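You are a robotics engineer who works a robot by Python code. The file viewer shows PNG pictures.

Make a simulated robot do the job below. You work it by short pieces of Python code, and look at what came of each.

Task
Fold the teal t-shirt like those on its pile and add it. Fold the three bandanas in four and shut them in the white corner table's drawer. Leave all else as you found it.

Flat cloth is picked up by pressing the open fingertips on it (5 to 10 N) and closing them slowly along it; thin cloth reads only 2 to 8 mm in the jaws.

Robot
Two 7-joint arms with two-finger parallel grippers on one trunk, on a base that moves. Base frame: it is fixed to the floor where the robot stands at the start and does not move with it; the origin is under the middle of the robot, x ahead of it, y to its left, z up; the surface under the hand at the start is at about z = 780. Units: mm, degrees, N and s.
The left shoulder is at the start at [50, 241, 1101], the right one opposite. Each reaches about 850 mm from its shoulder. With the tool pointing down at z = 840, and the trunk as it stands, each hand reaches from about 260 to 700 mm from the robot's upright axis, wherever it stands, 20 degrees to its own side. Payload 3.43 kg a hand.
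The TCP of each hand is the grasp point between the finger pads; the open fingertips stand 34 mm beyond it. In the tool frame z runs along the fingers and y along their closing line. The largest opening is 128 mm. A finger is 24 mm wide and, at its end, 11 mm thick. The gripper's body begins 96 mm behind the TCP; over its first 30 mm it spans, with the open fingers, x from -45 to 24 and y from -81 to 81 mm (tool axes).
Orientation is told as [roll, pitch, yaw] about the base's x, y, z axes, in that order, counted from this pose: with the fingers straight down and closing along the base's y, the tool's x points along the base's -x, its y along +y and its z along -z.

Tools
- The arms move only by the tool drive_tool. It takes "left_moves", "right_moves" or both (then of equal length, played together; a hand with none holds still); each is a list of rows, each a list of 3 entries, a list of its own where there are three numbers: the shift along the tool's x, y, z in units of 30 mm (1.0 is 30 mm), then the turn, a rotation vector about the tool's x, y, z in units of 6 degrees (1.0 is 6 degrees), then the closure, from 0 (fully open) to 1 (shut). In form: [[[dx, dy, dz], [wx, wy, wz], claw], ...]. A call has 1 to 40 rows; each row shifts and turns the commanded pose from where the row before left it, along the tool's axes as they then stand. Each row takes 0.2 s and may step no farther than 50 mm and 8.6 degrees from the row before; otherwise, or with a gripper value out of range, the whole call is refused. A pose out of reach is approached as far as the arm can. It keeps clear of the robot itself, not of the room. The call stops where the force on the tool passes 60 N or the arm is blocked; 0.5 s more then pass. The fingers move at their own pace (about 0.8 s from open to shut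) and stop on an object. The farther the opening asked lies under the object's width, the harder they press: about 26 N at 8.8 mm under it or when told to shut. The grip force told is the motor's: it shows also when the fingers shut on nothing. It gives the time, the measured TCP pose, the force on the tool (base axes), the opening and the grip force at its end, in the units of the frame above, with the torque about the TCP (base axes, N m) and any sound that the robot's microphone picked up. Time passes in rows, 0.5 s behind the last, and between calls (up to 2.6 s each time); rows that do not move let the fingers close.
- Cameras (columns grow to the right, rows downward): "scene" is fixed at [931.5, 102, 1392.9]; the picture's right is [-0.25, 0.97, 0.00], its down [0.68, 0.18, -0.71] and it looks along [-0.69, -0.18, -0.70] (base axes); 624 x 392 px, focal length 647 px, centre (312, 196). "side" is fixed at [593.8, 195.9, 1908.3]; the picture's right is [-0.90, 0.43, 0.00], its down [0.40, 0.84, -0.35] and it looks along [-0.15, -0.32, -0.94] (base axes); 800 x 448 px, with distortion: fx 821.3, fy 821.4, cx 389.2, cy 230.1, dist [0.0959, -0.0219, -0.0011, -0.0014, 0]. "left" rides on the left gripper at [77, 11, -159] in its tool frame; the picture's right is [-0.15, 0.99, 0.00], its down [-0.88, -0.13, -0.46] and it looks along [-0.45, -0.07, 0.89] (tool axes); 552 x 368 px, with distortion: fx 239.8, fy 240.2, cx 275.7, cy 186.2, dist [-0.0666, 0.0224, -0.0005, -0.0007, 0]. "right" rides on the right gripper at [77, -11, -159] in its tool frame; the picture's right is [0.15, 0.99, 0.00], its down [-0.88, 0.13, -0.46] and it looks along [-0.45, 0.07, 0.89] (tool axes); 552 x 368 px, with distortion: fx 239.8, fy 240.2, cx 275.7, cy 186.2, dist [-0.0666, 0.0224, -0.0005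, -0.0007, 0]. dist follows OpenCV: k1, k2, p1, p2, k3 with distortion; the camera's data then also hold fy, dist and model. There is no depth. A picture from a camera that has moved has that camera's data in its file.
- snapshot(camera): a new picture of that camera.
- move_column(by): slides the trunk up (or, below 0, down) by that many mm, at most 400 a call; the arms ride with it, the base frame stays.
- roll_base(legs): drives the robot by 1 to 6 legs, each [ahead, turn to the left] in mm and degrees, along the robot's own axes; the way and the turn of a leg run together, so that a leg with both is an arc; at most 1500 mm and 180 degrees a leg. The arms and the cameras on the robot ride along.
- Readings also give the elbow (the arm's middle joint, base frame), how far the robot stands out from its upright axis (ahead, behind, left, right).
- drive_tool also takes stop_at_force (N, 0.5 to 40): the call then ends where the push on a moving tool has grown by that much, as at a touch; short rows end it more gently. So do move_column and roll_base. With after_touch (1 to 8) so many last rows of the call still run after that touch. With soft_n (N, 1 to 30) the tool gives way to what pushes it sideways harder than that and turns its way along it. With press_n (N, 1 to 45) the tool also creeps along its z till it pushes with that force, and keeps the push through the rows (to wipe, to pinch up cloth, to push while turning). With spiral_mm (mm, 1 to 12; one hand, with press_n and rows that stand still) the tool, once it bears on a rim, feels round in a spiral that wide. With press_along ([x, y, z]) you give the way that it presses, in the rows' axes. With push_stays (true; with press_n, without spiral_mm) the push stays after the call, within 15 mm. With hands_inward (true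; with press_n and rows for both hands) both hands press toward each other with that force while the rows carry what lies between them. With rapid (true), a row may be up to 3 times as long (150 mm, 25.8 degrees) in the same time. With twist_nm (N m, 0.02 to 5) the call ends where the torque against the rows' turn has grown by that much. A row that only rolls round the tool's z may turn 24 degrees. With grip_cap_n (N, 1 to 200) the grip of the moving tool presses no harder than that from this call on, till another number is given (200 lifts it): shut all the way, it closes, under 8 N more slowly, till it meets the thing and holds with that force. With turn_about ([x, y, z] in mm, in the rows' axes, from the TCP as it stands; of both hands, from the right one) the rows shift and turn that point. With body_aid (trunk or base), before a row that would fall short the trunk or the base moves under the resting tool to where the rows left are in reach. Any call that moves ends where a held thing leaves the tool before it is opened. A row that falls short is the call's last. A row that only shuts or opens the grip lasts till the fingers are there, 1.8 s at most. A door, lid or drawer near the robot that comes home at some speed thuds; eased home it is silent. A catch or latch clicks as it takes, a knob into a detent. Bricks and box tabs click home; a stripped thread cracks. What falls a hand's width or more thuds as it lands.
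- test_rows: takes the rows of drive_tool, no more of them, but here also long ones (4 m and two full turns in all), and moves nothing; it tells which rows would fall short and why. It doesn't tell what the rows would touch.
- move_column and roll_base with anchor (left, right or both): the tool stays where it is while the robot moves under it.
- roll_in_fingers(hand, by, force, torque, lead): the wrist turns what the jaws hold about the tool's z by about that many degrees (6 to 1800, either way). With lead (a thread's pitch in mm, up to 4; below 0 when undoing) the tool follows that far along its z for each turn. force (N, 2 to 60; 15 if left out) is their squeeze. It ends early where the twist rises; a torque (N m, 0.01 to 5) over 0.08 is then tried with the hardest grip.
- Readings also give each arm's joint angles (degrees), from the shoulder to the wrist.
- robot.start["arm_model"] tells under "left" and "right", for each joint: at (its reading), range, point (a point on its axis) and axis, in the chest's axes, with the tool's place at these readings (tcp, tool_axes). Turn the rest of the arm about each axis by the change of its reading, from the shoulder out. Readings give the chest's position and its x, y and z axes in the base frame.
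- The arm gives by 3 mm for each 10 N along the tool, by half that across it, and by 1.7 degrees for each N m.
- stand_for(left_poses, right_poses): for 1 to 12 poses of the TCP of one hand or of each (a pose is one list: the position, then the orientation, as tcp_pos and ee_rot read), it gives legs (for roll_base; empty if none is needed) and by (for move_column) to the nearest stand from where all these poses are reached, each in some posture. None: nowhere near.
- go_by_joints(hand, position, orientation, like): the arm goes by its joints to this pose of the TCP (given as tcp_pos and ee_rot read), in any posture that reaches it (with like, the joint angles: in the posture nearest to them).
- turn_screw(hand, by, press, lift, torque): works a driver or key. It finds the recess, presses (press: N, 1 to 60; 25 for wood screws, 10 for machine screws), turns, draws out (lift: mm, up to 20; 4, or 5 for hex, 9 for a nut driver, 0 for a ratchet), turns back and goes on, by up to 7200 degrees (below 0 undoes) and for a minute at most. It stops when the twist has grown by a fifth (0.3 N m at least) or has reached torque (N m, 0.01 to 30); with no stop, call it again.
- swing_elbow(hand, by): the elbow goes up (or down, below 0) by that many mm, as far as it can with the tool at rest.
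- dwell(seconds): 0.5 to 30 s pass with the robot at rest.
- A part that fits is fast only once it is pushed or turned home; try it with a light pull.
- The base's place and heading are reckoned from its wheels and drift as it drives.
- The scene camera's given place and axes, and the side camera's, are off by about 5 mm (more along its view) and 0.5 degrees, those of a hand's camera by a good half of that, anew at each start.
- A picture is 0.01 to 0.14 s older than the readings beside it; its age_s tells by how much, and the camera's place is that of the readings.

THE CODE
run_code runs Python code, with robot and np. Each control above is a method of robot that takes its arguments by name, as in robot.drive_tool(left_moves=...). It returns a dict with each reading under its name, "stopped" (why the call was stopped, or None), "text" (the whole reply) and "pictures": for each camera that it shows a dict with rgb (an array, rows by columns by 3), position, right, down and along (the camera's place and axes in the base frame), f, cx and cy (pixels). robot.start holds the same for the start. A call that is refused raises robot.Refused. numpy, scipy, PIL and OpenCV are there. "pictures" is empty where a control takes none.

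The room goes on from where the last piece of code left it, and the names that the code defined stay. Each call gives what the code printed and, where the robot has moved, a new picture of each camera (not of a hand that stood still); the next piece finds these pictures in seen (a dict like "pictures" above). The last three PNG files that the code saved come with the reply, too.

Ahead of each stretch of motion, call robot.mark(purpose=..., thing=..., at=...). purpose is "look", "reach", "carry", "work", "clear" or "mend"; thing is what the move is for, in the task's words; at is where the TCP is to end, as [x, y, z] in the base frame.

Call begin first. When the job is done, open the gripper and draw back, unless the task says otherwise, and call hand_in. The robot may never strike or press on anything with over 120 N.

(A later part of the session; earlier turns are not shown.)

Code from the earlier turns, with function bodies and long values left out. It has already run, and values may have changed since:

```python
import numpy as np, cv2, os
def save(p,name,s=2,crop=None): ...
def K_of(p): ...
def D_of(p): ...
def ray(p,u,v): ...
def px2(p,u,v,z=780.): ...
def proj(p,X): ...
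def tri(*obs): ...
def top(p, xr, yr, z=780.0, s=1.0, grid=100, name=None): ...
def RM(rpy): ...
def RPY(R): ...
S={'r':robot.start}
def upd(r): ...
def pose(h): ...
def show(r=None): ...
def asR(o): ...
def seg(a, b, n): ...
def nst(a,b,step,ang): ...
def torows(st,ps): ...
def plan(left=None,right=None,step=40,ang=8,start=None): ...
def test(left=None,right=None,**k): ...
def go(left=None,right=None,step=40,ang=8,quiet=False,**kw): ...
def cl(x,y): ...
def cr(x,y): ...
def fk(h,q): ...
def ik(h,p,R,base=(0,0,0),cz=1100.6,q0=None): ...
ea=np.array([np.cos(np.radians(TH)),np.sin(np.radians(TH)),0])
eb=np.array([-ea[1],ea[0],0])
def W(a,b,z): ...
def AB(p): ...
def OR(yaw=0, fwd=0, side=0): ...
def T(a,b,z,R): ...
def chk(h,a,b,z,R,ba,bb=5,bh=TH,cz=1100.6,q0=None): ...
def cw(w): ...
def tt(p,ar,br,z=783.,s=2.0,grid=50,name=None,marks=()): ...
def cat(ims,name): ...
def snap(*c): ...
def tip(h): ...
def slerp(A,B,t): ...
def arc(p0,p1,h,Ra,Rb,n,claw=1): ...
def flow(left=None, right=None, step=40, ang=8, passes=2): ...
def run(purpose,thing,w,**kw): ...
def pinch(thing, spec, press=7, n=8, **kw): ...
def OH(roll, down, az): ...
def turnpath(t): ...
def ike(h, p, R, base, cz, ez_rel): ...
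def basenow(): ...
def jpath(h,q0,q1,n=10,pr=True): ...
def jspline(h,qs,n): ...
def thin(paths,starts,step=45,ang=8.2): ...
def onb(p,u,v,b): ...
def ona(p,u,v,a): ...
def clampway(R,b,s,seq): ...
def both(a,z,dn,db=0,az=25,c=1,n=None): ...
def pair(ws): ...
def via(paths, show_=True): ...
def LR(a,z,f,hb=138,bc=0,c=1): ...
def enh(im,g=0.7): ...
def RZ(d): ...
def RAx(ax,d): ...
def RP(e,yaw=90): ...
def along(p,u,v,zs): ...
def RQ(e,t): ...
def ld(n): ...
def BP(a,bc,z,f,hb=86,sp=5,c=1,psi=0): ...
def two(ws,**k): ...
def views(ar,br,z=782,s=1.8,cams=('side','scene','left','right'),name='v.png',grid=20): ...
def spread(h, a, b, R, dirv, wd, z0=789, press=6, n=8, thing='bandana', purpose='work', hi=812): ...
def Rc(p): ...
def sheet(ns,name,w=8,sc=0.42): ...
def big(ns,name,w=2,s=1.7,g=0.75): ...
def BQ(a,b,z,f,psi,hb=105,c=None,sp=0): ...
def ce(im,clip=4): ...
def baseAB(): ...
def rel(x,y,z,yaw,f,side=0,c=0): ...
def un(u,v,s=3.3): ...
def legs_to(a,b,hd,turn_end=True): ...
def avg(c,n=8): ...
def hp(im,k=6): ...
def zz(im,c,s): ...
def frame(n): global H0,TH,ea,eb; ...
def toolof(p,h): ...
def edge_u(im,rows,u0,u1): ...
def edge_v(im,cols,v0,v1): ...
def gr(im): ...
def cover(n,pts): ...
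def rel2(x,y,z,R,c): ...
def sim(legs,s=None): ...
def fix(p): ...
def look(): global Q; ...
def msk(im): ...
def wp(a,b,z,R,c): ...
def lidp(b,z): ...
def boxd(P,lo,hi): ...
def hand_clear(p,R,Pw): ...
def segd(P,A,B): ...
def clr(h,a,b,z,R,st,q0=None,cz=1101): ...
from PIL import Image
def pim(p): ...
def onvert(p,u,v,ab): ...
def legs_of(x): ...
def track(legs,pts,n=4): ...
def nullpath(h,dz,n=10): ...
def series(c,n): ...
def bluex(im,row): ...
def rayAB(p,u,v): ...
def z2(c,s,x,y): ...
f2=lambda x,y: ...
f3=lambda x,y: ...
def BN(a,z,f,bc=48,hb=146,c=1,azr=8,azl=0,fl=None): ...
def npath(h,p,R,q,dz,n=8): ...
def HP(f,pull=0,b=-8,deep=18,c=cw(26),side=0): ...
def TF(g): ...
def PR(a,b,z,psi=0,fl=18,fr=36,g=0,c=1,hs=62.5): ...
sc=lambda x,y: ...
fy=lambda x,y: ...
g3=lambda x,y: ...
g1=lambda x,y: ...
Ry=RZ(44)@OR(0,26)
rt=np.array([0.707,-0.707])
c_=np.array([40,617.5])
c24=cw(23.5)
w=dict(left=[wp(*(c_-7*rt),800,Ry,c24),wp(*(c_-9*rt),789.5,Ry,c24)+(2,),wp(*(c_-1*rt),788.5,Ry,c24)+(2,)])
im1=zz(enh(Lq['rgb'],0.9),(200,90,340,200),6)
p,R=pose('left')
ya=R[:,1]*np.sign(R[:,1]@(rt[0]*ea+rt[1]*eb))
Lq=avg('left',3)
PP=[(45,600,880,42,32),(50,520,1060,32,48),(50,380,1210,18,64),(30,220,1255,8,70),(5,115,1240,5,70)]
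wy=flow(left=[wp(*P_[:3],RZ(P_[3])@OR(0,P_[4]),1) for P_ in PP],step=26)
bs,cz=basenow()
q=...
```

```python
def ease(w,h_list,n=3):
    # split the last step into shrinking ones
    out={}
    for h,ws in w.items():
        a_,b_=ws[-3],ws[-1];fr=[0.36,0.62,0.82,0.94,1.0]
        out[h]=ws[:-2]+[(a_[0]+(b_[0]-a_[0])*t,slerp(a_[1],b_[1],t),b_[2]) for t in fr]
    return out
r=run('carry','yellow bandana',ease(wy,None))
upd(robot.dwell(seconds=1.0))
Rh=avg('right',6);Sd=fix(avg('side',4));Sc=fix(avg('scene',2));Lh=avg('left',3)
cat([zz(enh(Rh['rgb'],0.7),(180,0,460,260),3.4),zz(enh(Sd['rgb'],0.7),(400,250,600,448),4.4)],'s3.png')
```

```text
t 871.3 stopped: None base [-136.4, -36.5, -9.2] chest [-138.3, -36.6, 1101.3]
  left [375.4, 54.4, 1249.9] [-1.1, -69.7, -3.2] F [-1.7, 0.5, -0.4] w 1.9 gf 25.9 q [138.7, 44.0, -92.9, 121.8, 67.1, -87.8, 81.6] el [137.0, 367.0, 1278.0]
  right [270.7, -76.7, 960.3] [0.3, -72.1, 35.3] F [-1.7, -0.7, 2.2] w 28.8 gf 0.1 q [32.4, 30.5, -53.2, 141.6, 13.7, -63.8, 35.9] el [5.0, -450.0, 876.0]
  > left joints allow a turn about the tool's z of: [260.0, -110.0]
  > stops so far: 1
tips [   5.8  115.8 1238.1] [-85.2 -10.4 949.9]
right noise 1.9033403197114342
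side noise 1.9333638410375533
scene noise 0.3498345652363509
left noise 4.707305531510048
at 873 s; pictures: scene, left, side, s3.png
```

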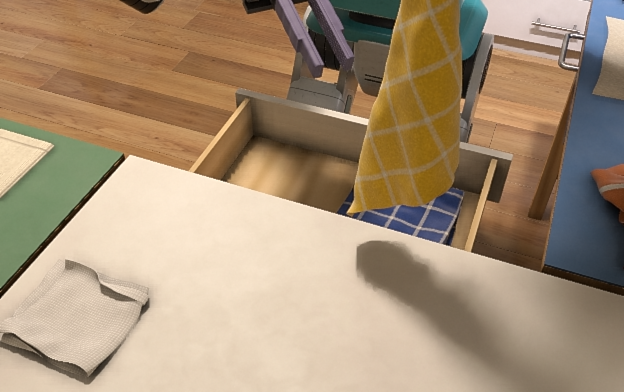

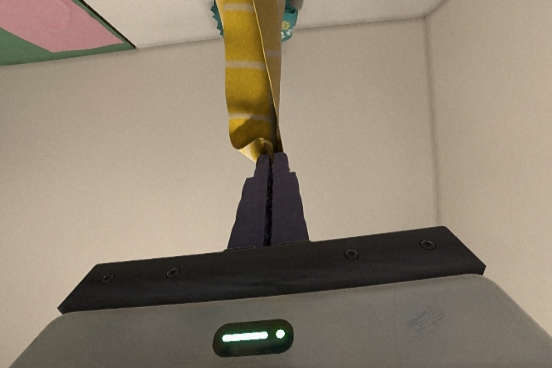

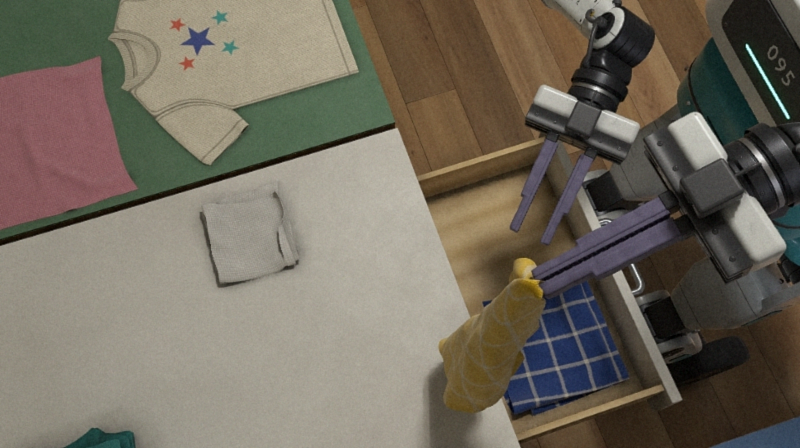

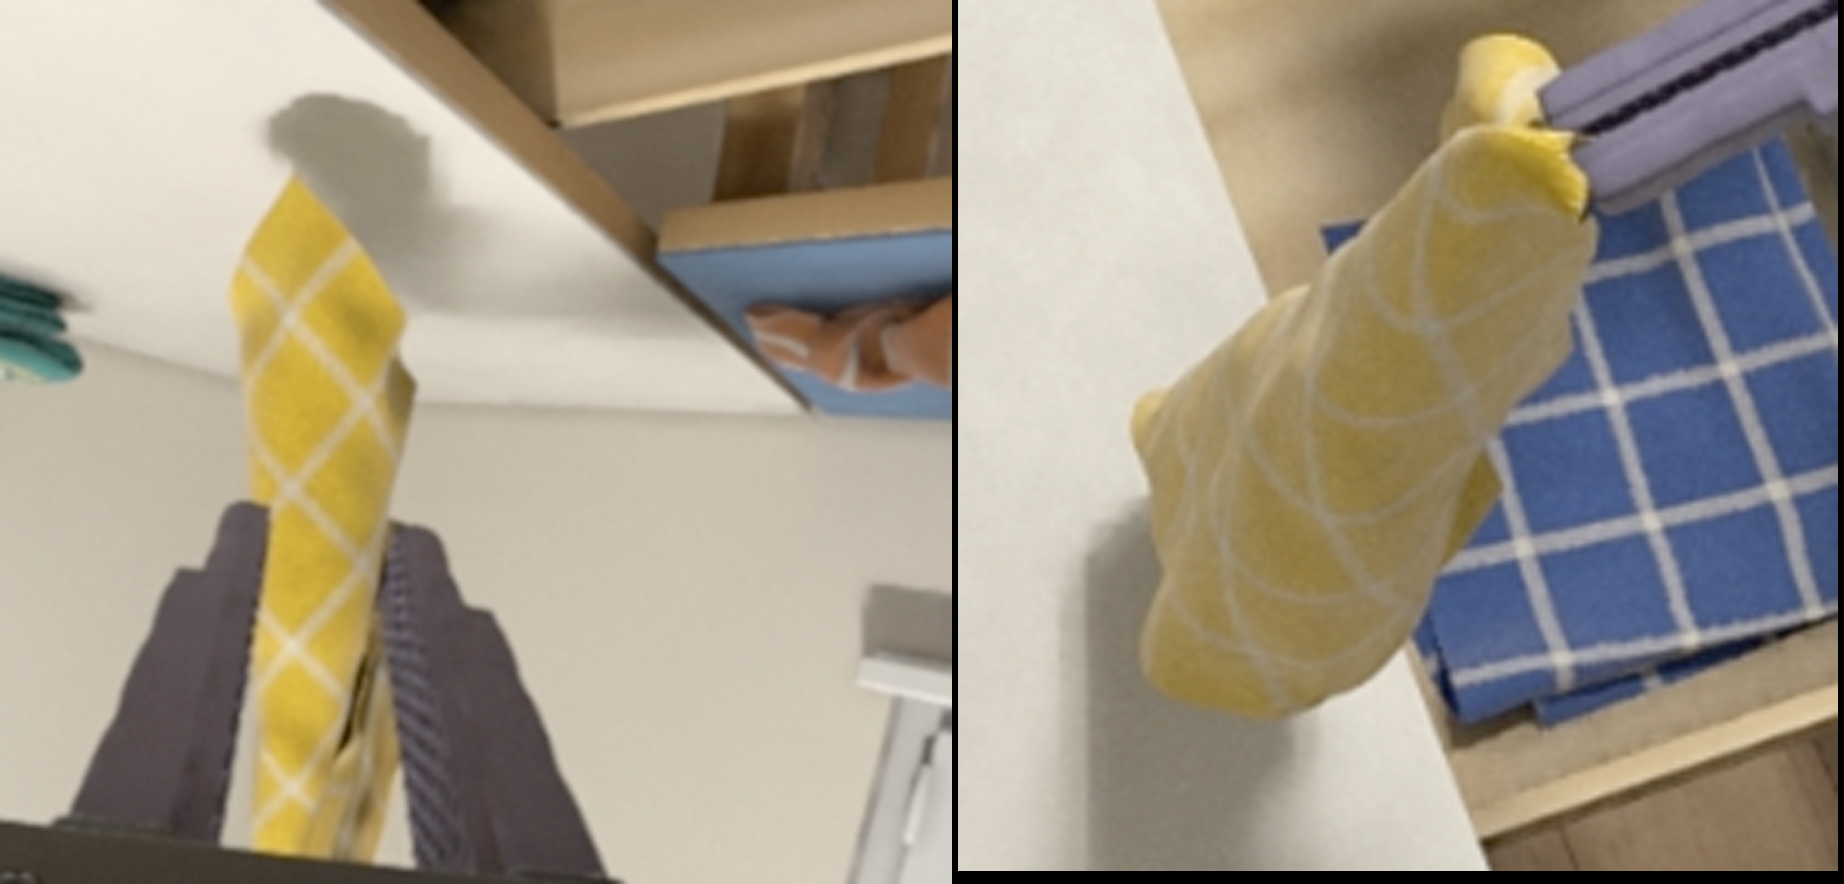

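```python
upd(robot.dwell(seconds=1.5))
Rh=avg('right',10);Sd=fix(avg('side',6));Sc=fix(avg('scene',2));Lh=avg('left',8)
cat([zz(enh(Lh['rgb'],0.9),(200,0,310,180),6),zz(hp(enh(Rh['rgb'],1.0),2),(235,40,320,260),5),zz(hp(Sc['rgb'],2),(335,0,480,225),4.8)],'s1.png')
Image.fromarray(zz(hp(enh(Sd['rgb'],0.8),2),(430,250,560,420),6)).save('s2.png')
```

```text
right noise 4.901901646810086
side noise 2.0995281188446584
scene noise 0.34865240166579453
left noise 4.383317539072874
at 876 s; pictures: scene, side, s1.png, s2.png
```

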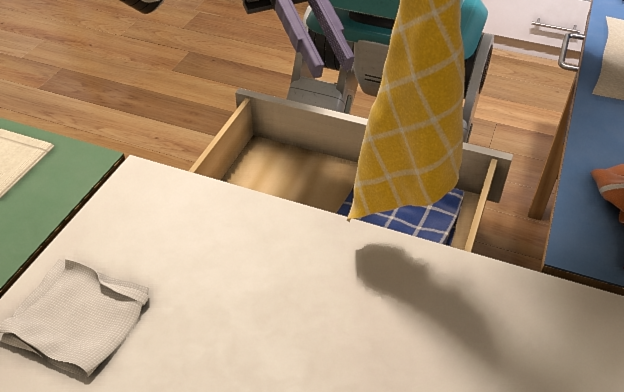

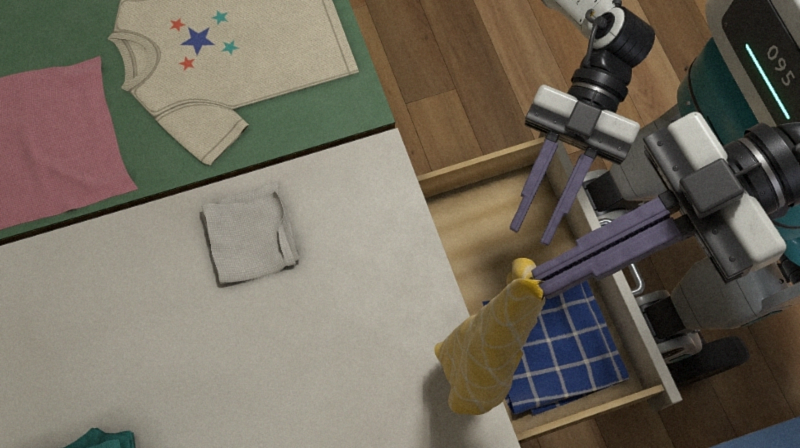

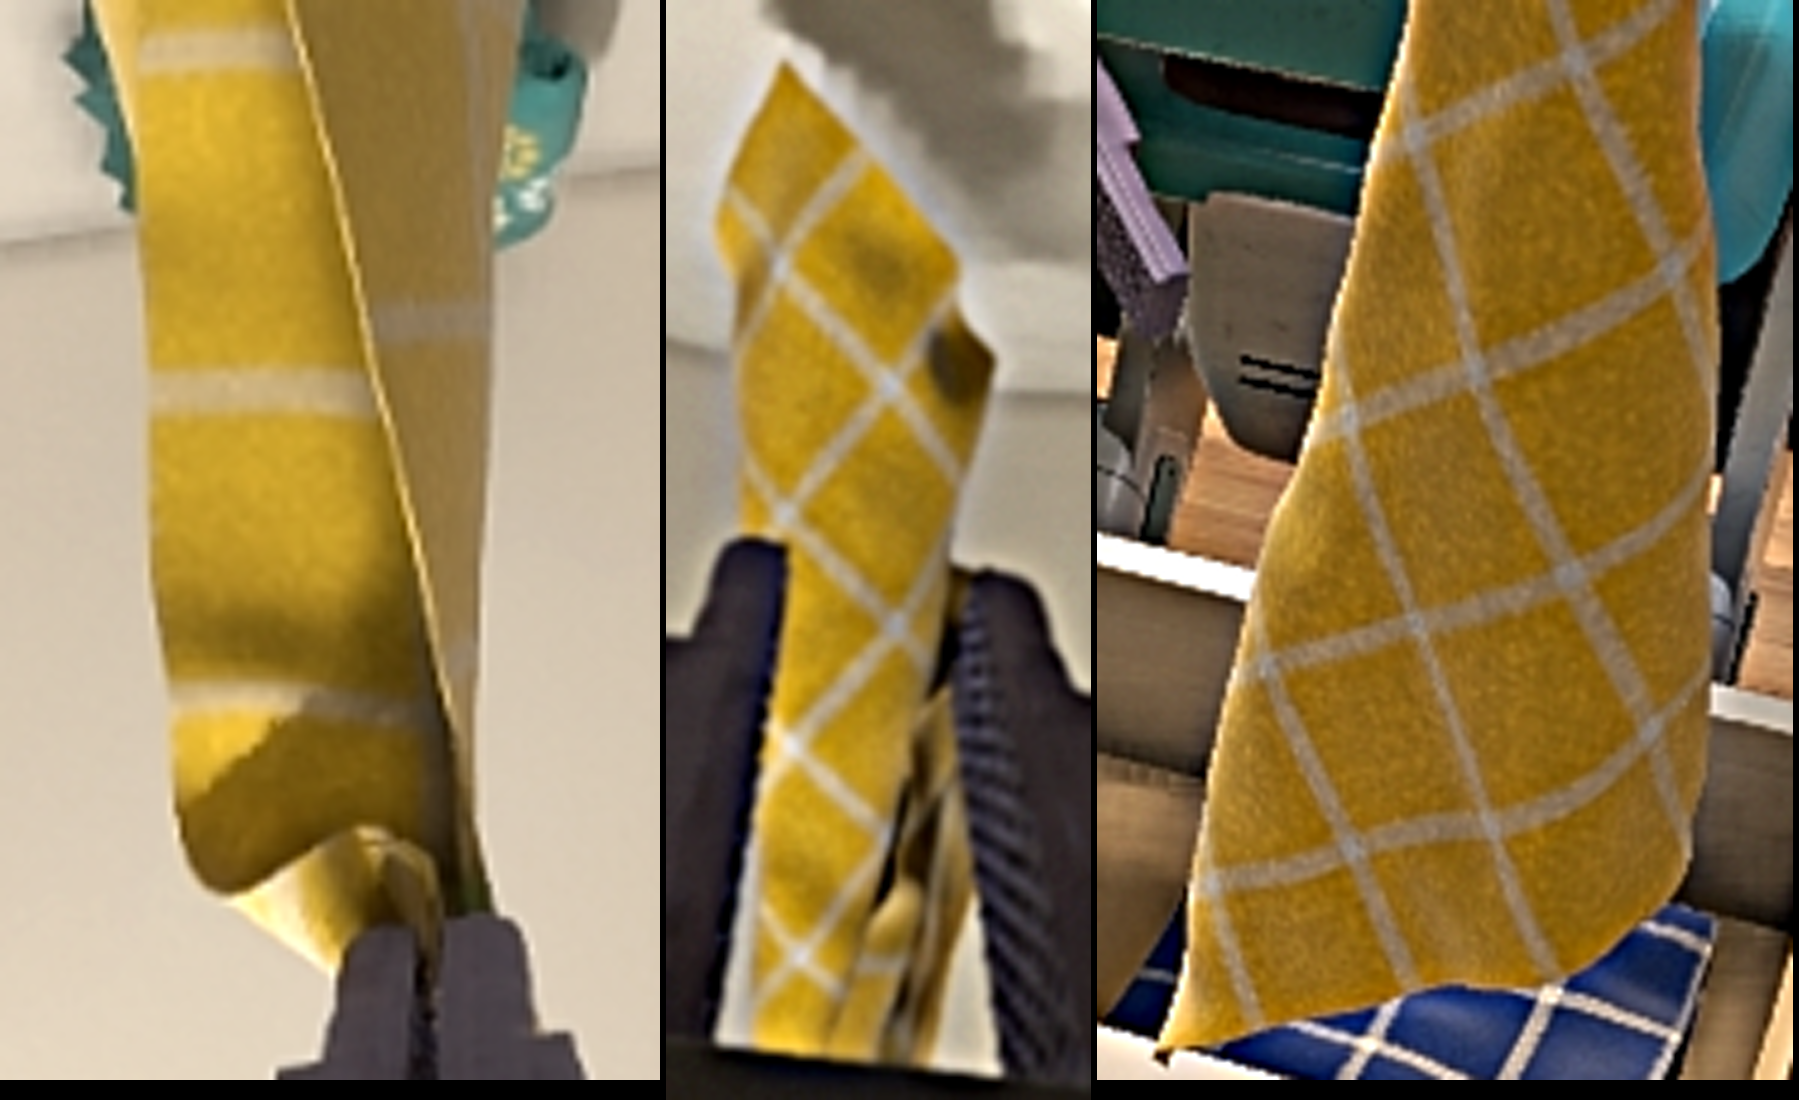

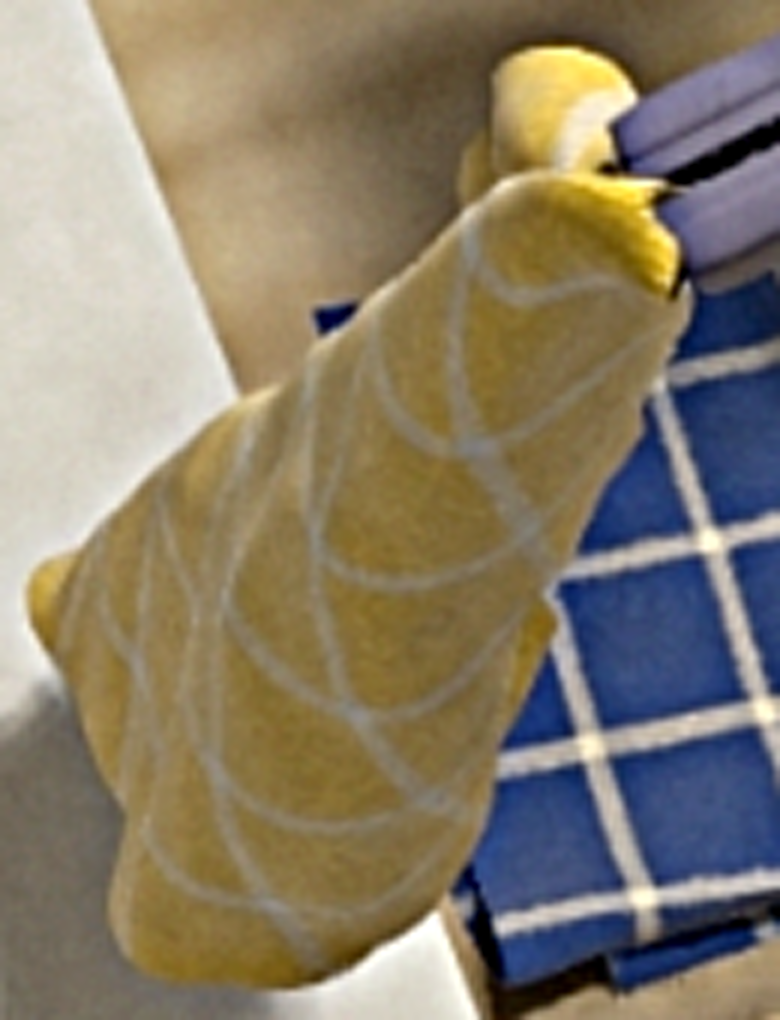

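```python
fr_=lambda x,y:z2((235,40),5,x-666,y)
print(AB(Rh['position']).round())
for k_,uv in {'bottom':(785,62),'body rear low':(957,265),'lobe2':(995,360),'dark top':(960,575),'flap corner':(948,692),'bulge':(905,885),'flap silh':(975,880)}.items():
    o,d=rayAB(Rh,*fr_(*uv));print(k_,[(o+d*D/np.hypot(d[0],d[1])).round().tolist() for D in(310,345,380)])
X,e=tri((Rh,*fr_(785,62)),(Sc,*z2((335,0),4.8,1160-1097,1053)));print('C',AB(X).round(),e)
print(along(Sd,*z2((430,250),6,553,635),[930,960,1000]),along(Sd,*z2((430,250),6,640,430),[930,960,1000,1100]))
Image.fromarray(zz(enh(Rh['rgb'],1.0),(255,120,315,255),8)).save('s4.png')
```

```text
[-225. -165.  936.]
bottom [[10.0, 37.0, 824.0], [37.0, 60.0, 811.0], [63.0, 83.0, 799.0]]
body rear low [[-24.0, 71.0, 865.0], [-2.0, 98.0, 857.0], [21.0, 125.0, 849.0]]
lobe2 [[-34.0, 79.0, 887.0], [-13.0, 107.0, 881.0], [9.0, 135.0, 876.0]]
dark top [[-34.0, 79.0, 941.0], [-12.0, 107.0, 941.0], [10.0, 134.0, 942.0]]
flap corner [[-35.0, 80.0, 971.0], [-13.0, 107.0, 975.0], [8.0, 135.0, 979.0]]
bulge [[-32.0, 78.0, 1024.0], [-10.0, 105.0, 1034.0], [12.0, 132.0, 1044.0]]
flap silh [[-46.0, 88.0, 1020.0], [-26.0, 117.0, 1029.0], [-6.0, 146.0, 1038.0]]
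C [ 26.  59. 817.] [np.float64(6.2788872062455185), np.float64(6.278887206245447)]
[[-24.0, 123.0, 930.0], [-17.0, 127.0, 960.0], [-9.0, 133.0, 1000.0]] [[-57.0, 89.0, 930.0], [-49.0, 95.0, 960.0], [-39.0, 102.0, 1000.0], [-13.0, 121.0, 1100.0]]
at 876 s; pictures: s4.png
```

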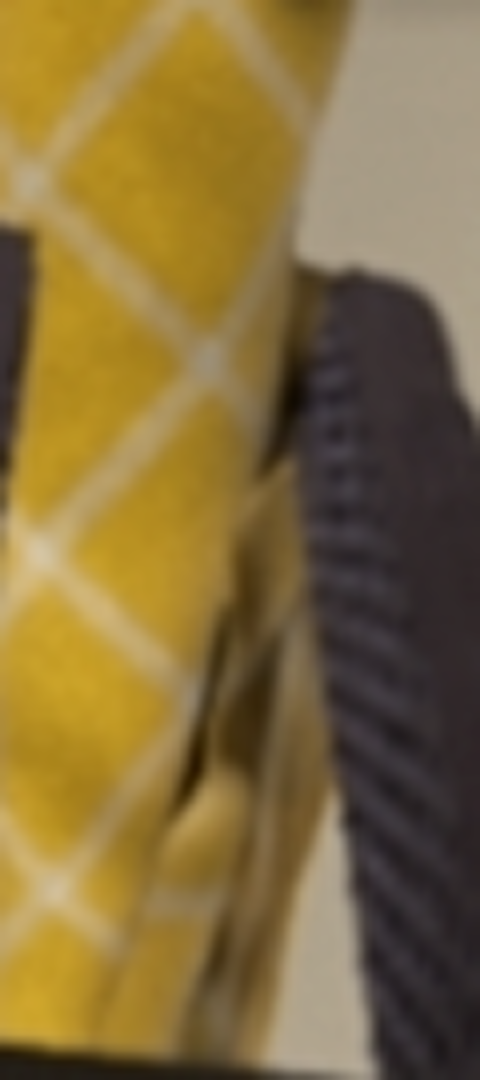

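```python
Rl3=RZ(40)@OR(0,70);Rg2=RZ(45)@OR(0,84)
w=flow(left=[wp(12,128,1240,Rl3,1)],right=[wp(-85,15,945,Rg2,cw(64))],step=10,ang=3.2,passes=0)
r=run('reach','yellow bandana',ease(w,None))
upd(robot.dwell(seconds=1.5))
Rh=avg('right',10);Sd=fix(avg('side',4));Sc=fix(avg('scene',2));Lh=avg('left',3)
cat([zz(hp(enh(Rh['rgb'],1.0),1.5),(215,20,345,260),4.4),zz(hp(enh(Sd['rgb'],0.8),1.5),(410,260,570,448),5.6)],'s3.png')
```

```text
t 878.9 stopped: None base [-136.4, -36.5, -9.2] chest [-138.3, -36.5, 1100.6]
  left [387.8, 46.6, 1251.3] [0.1, -70.0, 30.5] F [-0.3, -0.6, -2.1] w 1.9 gf 25.9 q [148.6, 14.1, -112.7, 99.0, 78.5, -104.3, 104.1] el [122.0, 224.0, 1357.0]
  right [274.3, -52.3, 948.8] [-2.7, -84.1, 38.4] F [-2.6, 0.5, 1.3] w 63.7 gf 0.0 q [20.5, 27.9, -55.4, 136.4, -5.7, -45.1, 37.0] el [-41.0, -429.0, 841.0]
  > left joints allow a turn about the tool's z of: [270.0, -70.0]
  > right joints allow a turn about the tool's z of: [80.0, -310.0]
  > stops so far: 1
tips [  12.   127.8 1239.7] [-84.6  15.3 945.3]
right noise 4.877325645626348
side noise 1.927572443770753
scene noise 0.3489276720303506
left noise 6.031656302885269
at 880 s; pictures: scene, right, left, side, s3.png
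```

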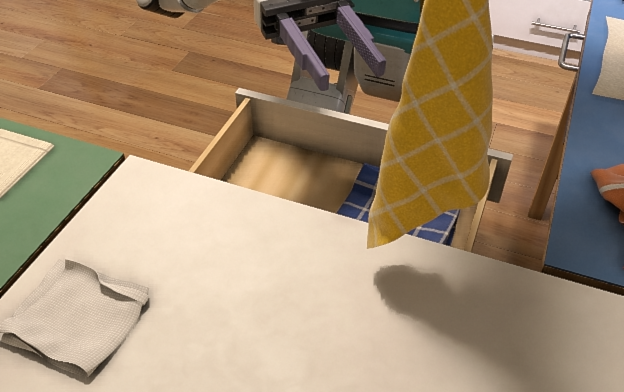

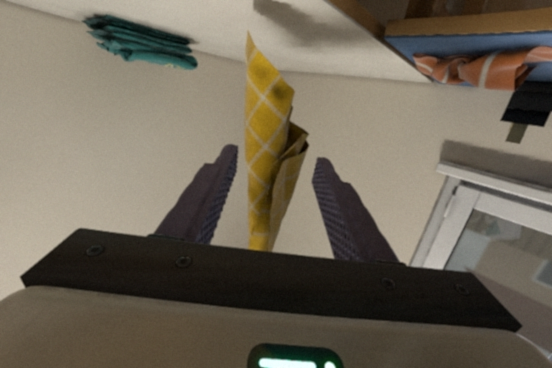

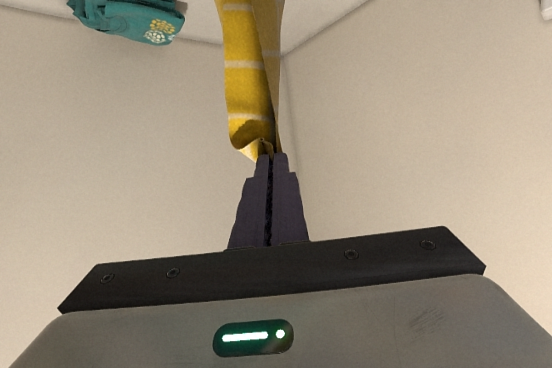

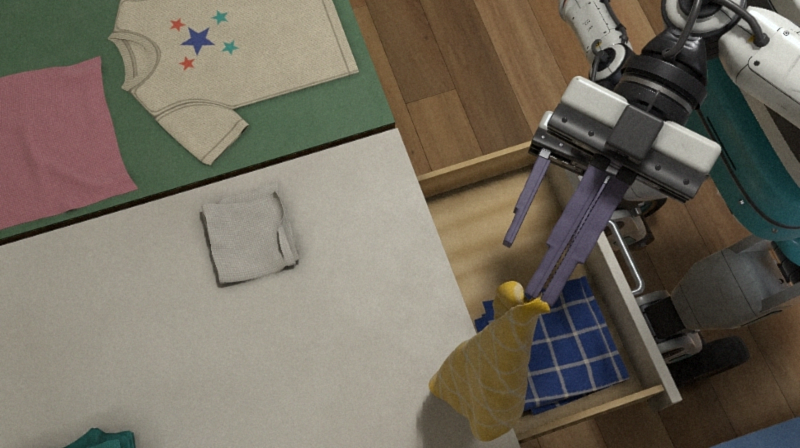

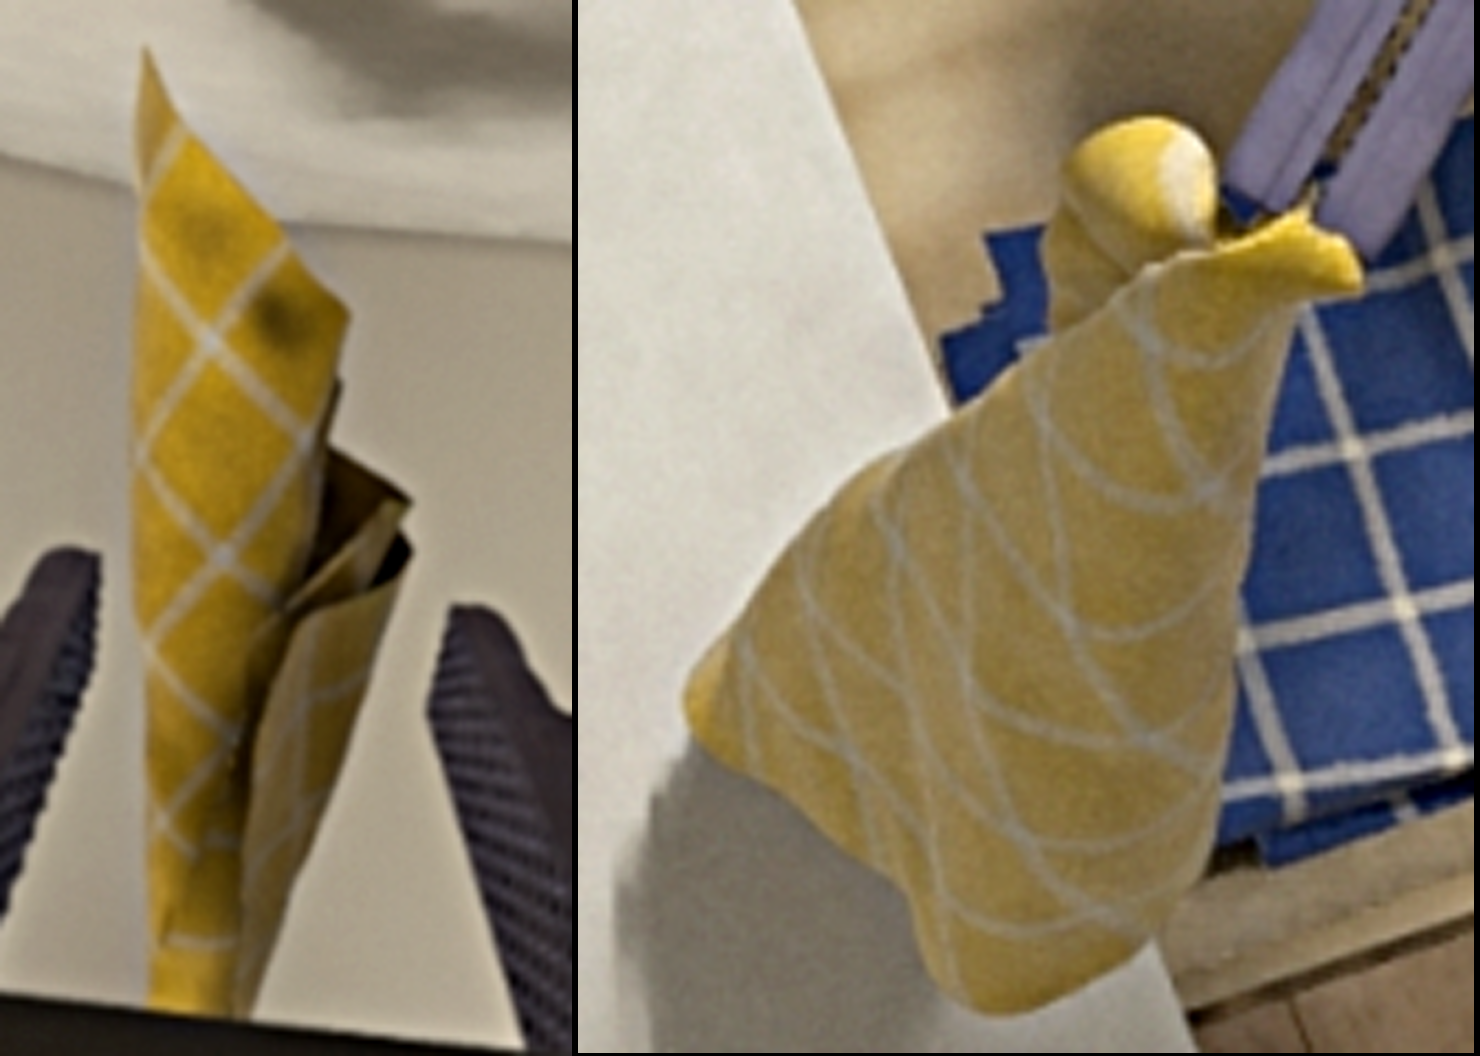

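```python
Rh2=avg('right',24)
cat([zz(enh(Rh2['rgb'],0.6),(245,100,325,250),7),zz(hp(enh(Rh2['rgb'],0.6),3),(260,110,320,190),13)],'s1.png')
print(AB(Rh2['position']).round())
fr_=lambda x,y:z2((215,20),4.4,x,y)
for k_,uv in {'bottom':(145,47),'body rear low':(348,315),'inner U':(410,502),'outer U':(412,552),'D?':(298,615),'B?':(250,640)}.items():
    o,d=rayAB(Rh2,*fr_(*uv));print(k_,[(o+d*D/np.hypot(d[0],d[1])).round().tolist() for D in(290,320,350,380)])
```

```text
right noise 4.295741313247941
[-218. -135.  889.]
bottom [[9.0, 45.0, 830.0], [33.0, 63.0, 824.0], [56.0, 82.0, 818.0], [80.0, 101.0, 812.0]]
body rear low [[-31.0, 87.0, 882.0], [-12.0, 110.0, 882.0], [7.0, 133.0, 881.0], [27.0, 156.0, 880.0]]
inner U [[-51.0, 102.0, 927.0], [-34.0, 126.0, 931.0], [-16.0, 151.0, 934.0], [1.0, 175.0, 938.0]]
outer U [[-54.0, 104.0, 940.0], [-37.0, 128.0, 945.0], [-19.0, 153.0, 950.0], [-2.0, 178.0, 956.0]]
D? [[-31.0, 87.0, 963.0], [-12.0, 110.0, 970.0], [7.0, 133.0, 978.0], [27.0, 156.0, 986.0]]
B? [[-22.0, 79.0, 972.0], [-2.0, 101.0, 981.0], [18.0, 123.0, 990.0], [39.0, 145.0, 998.0]]
at 880 s; pictures: s1.png
```

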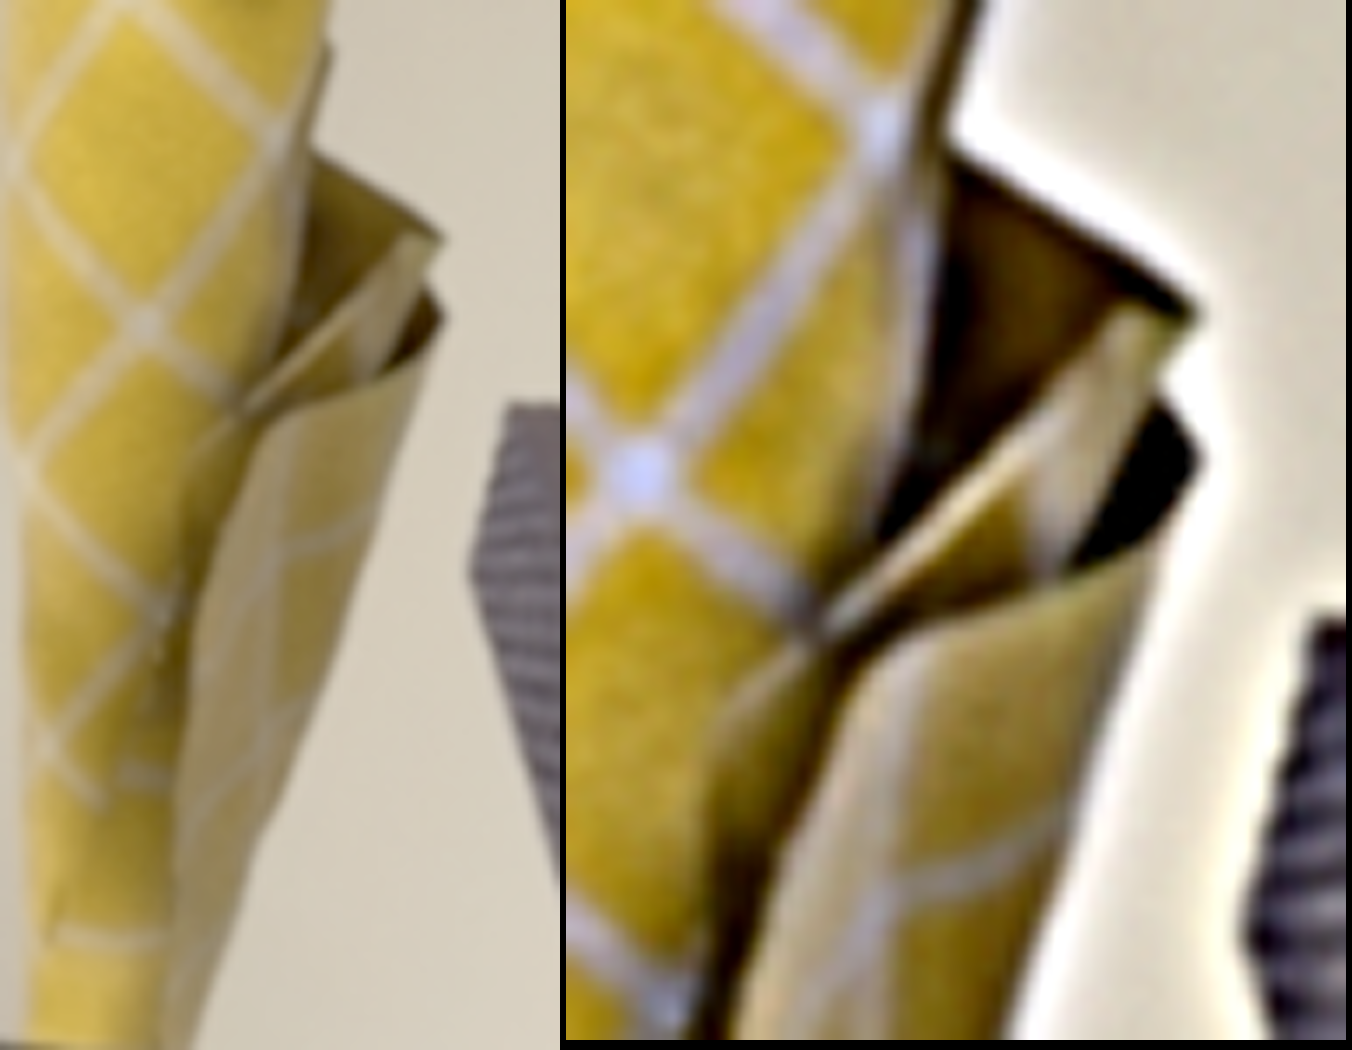

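```python
Rg3=RZ(40)@OR(0,90)
w=flow(right=[wp(-84,52,984,Rg3,cw(40))],step=12,ang=3.2,passes=0)
r=run('reach','yellow bandana',w)
Rh3=avg('right',20);Sd=fix(avg('side',4))
cat([zz(enh(Rh3['rgb'],0.6),(225,60,325,230),6),zz(hp(enh(Rh3['rgb'],0.6),3),(245,85,305,175),11.3),zz(hp(enh(Sd['rgb'],0.8),1.5),(460,260,570,448),5.4)],'s2.png')
```

```text
t 881.9 stopped: None base [-136.4, -36.5, -9.2] chest [-138.3, -36.6, 1100.6]
  left [387.9, 46.6, 1251.2] [0.1, -70.0, 30.4] F [0.1, -0.7, -0.9] w 1.9 gf 25.6 q [148.6, 14.2, -112.6, 99.0, 78.5, -104.2, 104.1] el [123.0, 224.0, 1357.0]
  right [278.4, -13.8, 984.7] [134.7, -89.9, -103.9] F [-1.7, 0.7, 1.5] w 40.0 gf 0.1 q [17.7, 13.7, -57.9, 133.7, -19.7, -49.7, 36.1] el [-35.0, -355.0, 813.0]
  > right joints allow a turn about the tool's z of: [40.0, -330.0]
  > stops so far: 1
tips [  12.2  127.8 1239.6] [-84.7  52.  984.7]
right noise 5.993622678774524
side noise 1.9289989159064689
at 882 s; pictures: scene, right, side, s2.png
```

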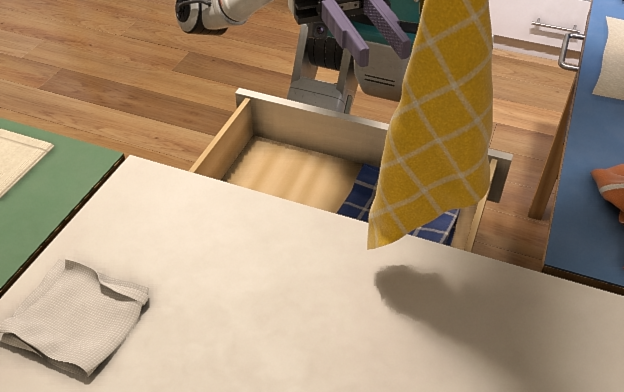

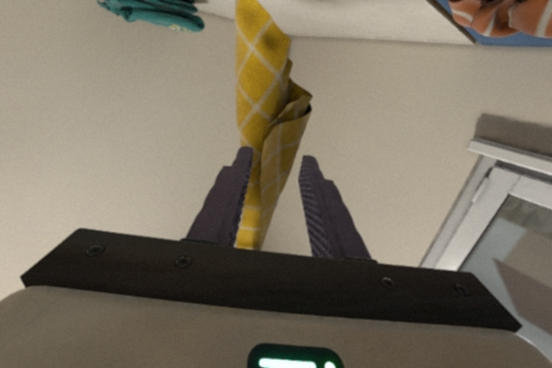

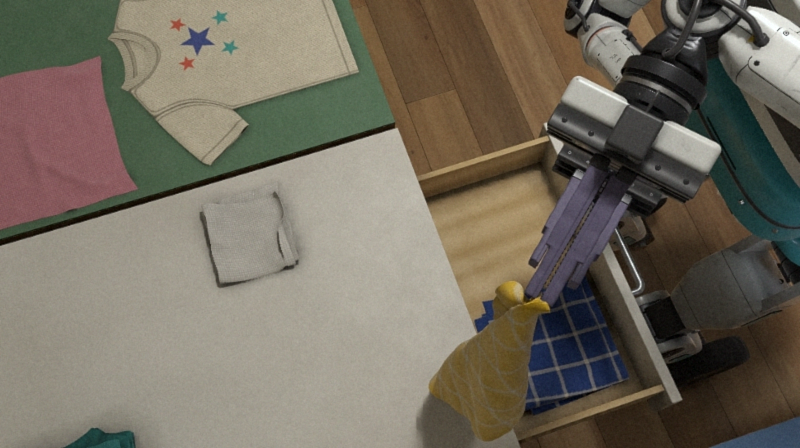

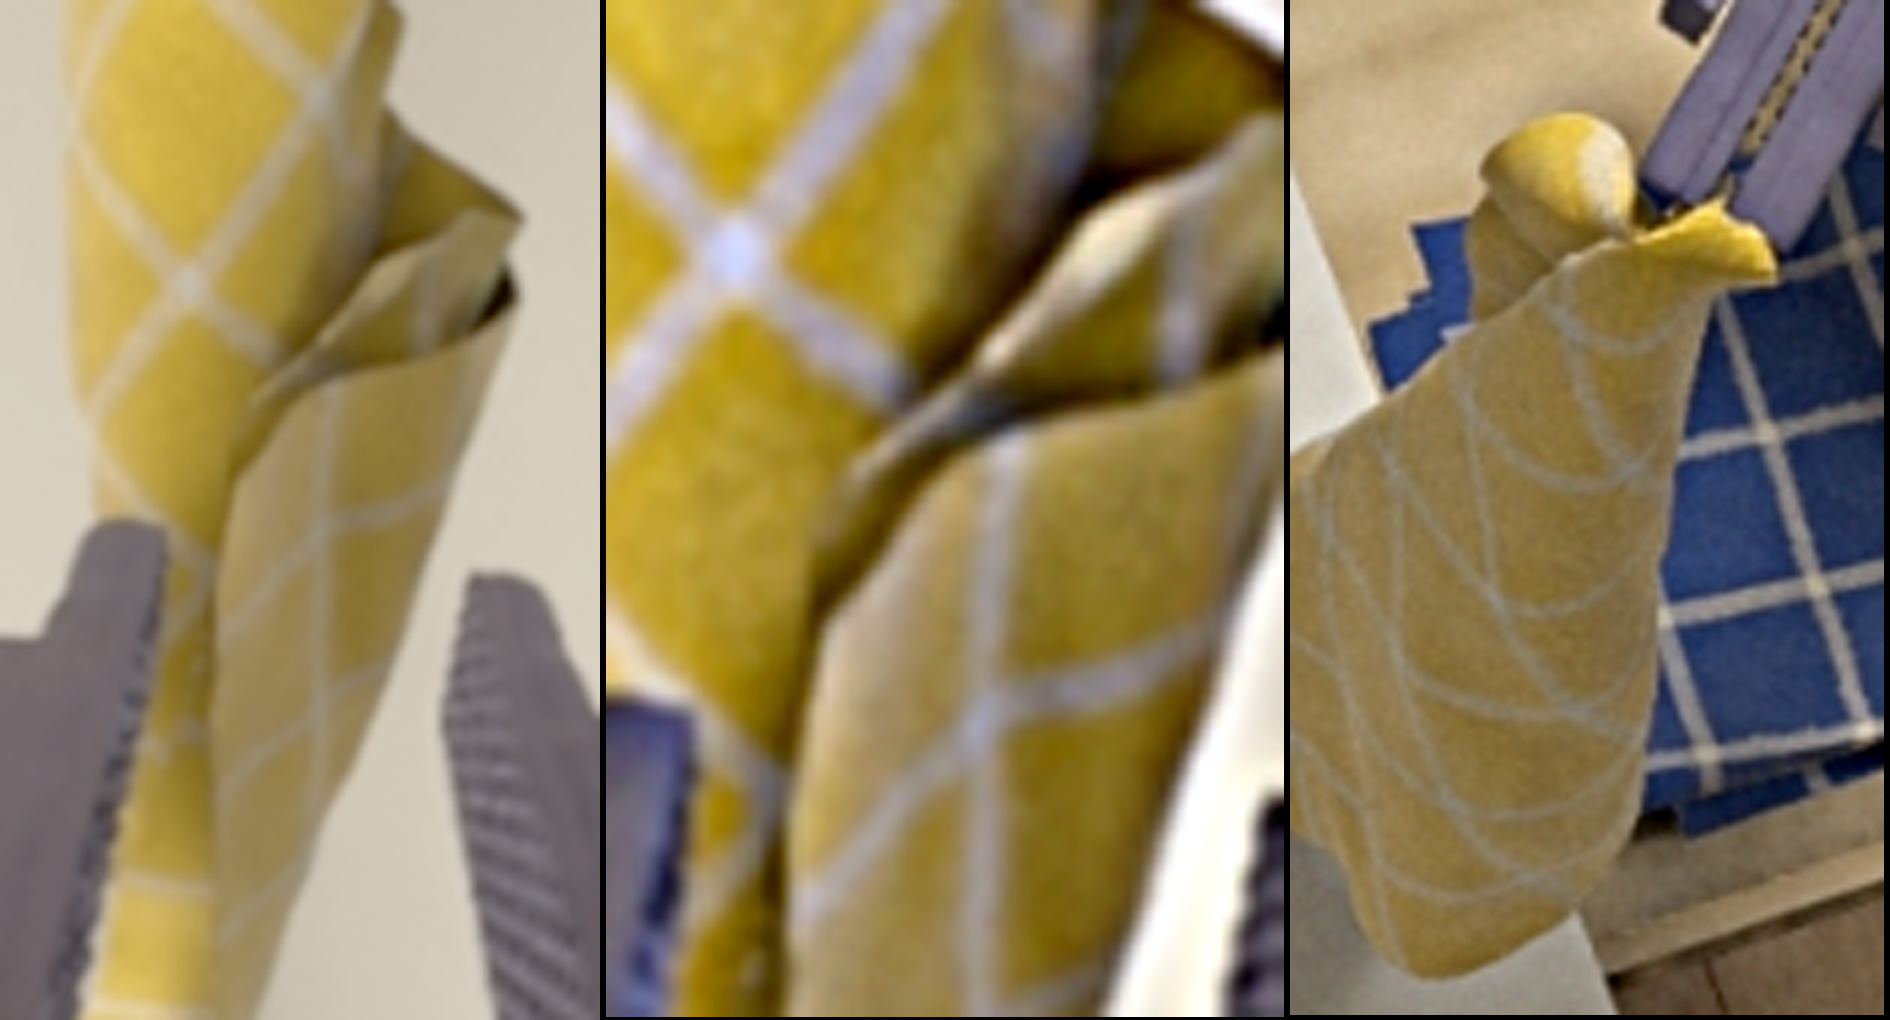

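```python
f2=lambda x,y:z2((245,100),7,x,y);f3=lambda x,y:z2((225,60),6,x,y)
for k_,(a_,b_) in {'D':((228,505),(235,485)),'stripe end':((289,412),(335,384)),'cross11':((275,555),(320,535)),'cross21':((265,722),(320,712)),'edge x1':((200,655),(222,632)),'body cross':((145,328),(190,285)),'outer U':((445,318),(517,295)),'inner U':((443,240),(524,218)),'inner tip':((200,450),(248,405)),'inner stripe':((372,372),(425,345))}.items():
    X,e=tri((Rh2,*f2(*a_)),(Rh3,*f3(*b_)));print(k_,AB(X).round(),np.round(e,1))
print(AB(Rh3['position']).round())
o,d=rayAB(Rh3,*f3(235,485));print([(o+d*D/np.hypot(d[0],d[1])).round().tolist() for D in(230,250,270,290)])
```

```text
D [-32.  80. 980.] [2.3 2.3]
stripe end [ -5. 126. 973.] [0.4 0.4]
cross11 [  -8.  125. 1004.] [1.3 1.3]
cross21 [  -4.  138. 1050.] [2.7 2.7]
edge x1 [ -26.   86. 1013.] [1.9 1.9]
body cross [ 11.  97. 957.] [0.6 0.6]
outer U [  3. 186. 957.] [0.6 0.6]
inner U [ 17. 198. 941.] [0.8 0.8]
inner tip [  0. 107. 979.] [1.1 1.1]
inner stripe [ -8. 147. 965.] [0. 0.]
[-226.  -81.  908.]
[[-49.0, 66.0, 976.0], [-33.0, 78.0, 982.0], [-18.0, 91.0, 988.0], [-2.0, 104.0, 994.0]]
at 882 s; pictures: none, as the robot has not moved
```

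```python
Rg4=RZ(54)@OR(0,90);c28=cw(28)
w=flow(right=[wp(-52,64,992,RZ(50)@OR(0,90),c28),wp(-35,81,995,Rg4,c28)],step=11,ang=3.2,passes=1)
r=run('reach','yellow bandana',w)
Rh4=avg('right',14)
cat([zz(enh(Rh4['rgb'],0.6),(225,60,335,230),6),zz(hp(enh(Rh4['rgb'],0.6),3),(245,105,315,195),11.3)],'s1.png')
```

```text
t 883.7 stopped: None base [-136.4, -36.5, -9.2] chest [-138.3, -36.5, 1100.6]
  left [387.9, 46.7, 1251.2] [0.1, -70.0, 30.5] F [-0.4, -0.3, -1.5] w 1.9 gf 26.1 q [148.6, 14.2, -112.6, 99.0, 78.5, -104.2, 104.1] el [123.0, 224.0, 1357.0]
  right [337.9, 0.6, 994.6] [119.3, -89.9, -74.7] F [-3.9, 0.7, 1.1] w 27.8 gf 0.1 q [36.8, 21.0, -57.2, 120.6, 8.2, -33.3, 34.6] el [40.0, -407.0, 871.0]
  > right joints allow a turn about the tool's z of: [100.0, -330.0]
  > stops so far: 1
tips [  12.1  128.  1239.6] [-34.3  81.4 994.6]
right noise 5.550976566726802
at 884 s; pictures: scene, right, side, s1.png
```

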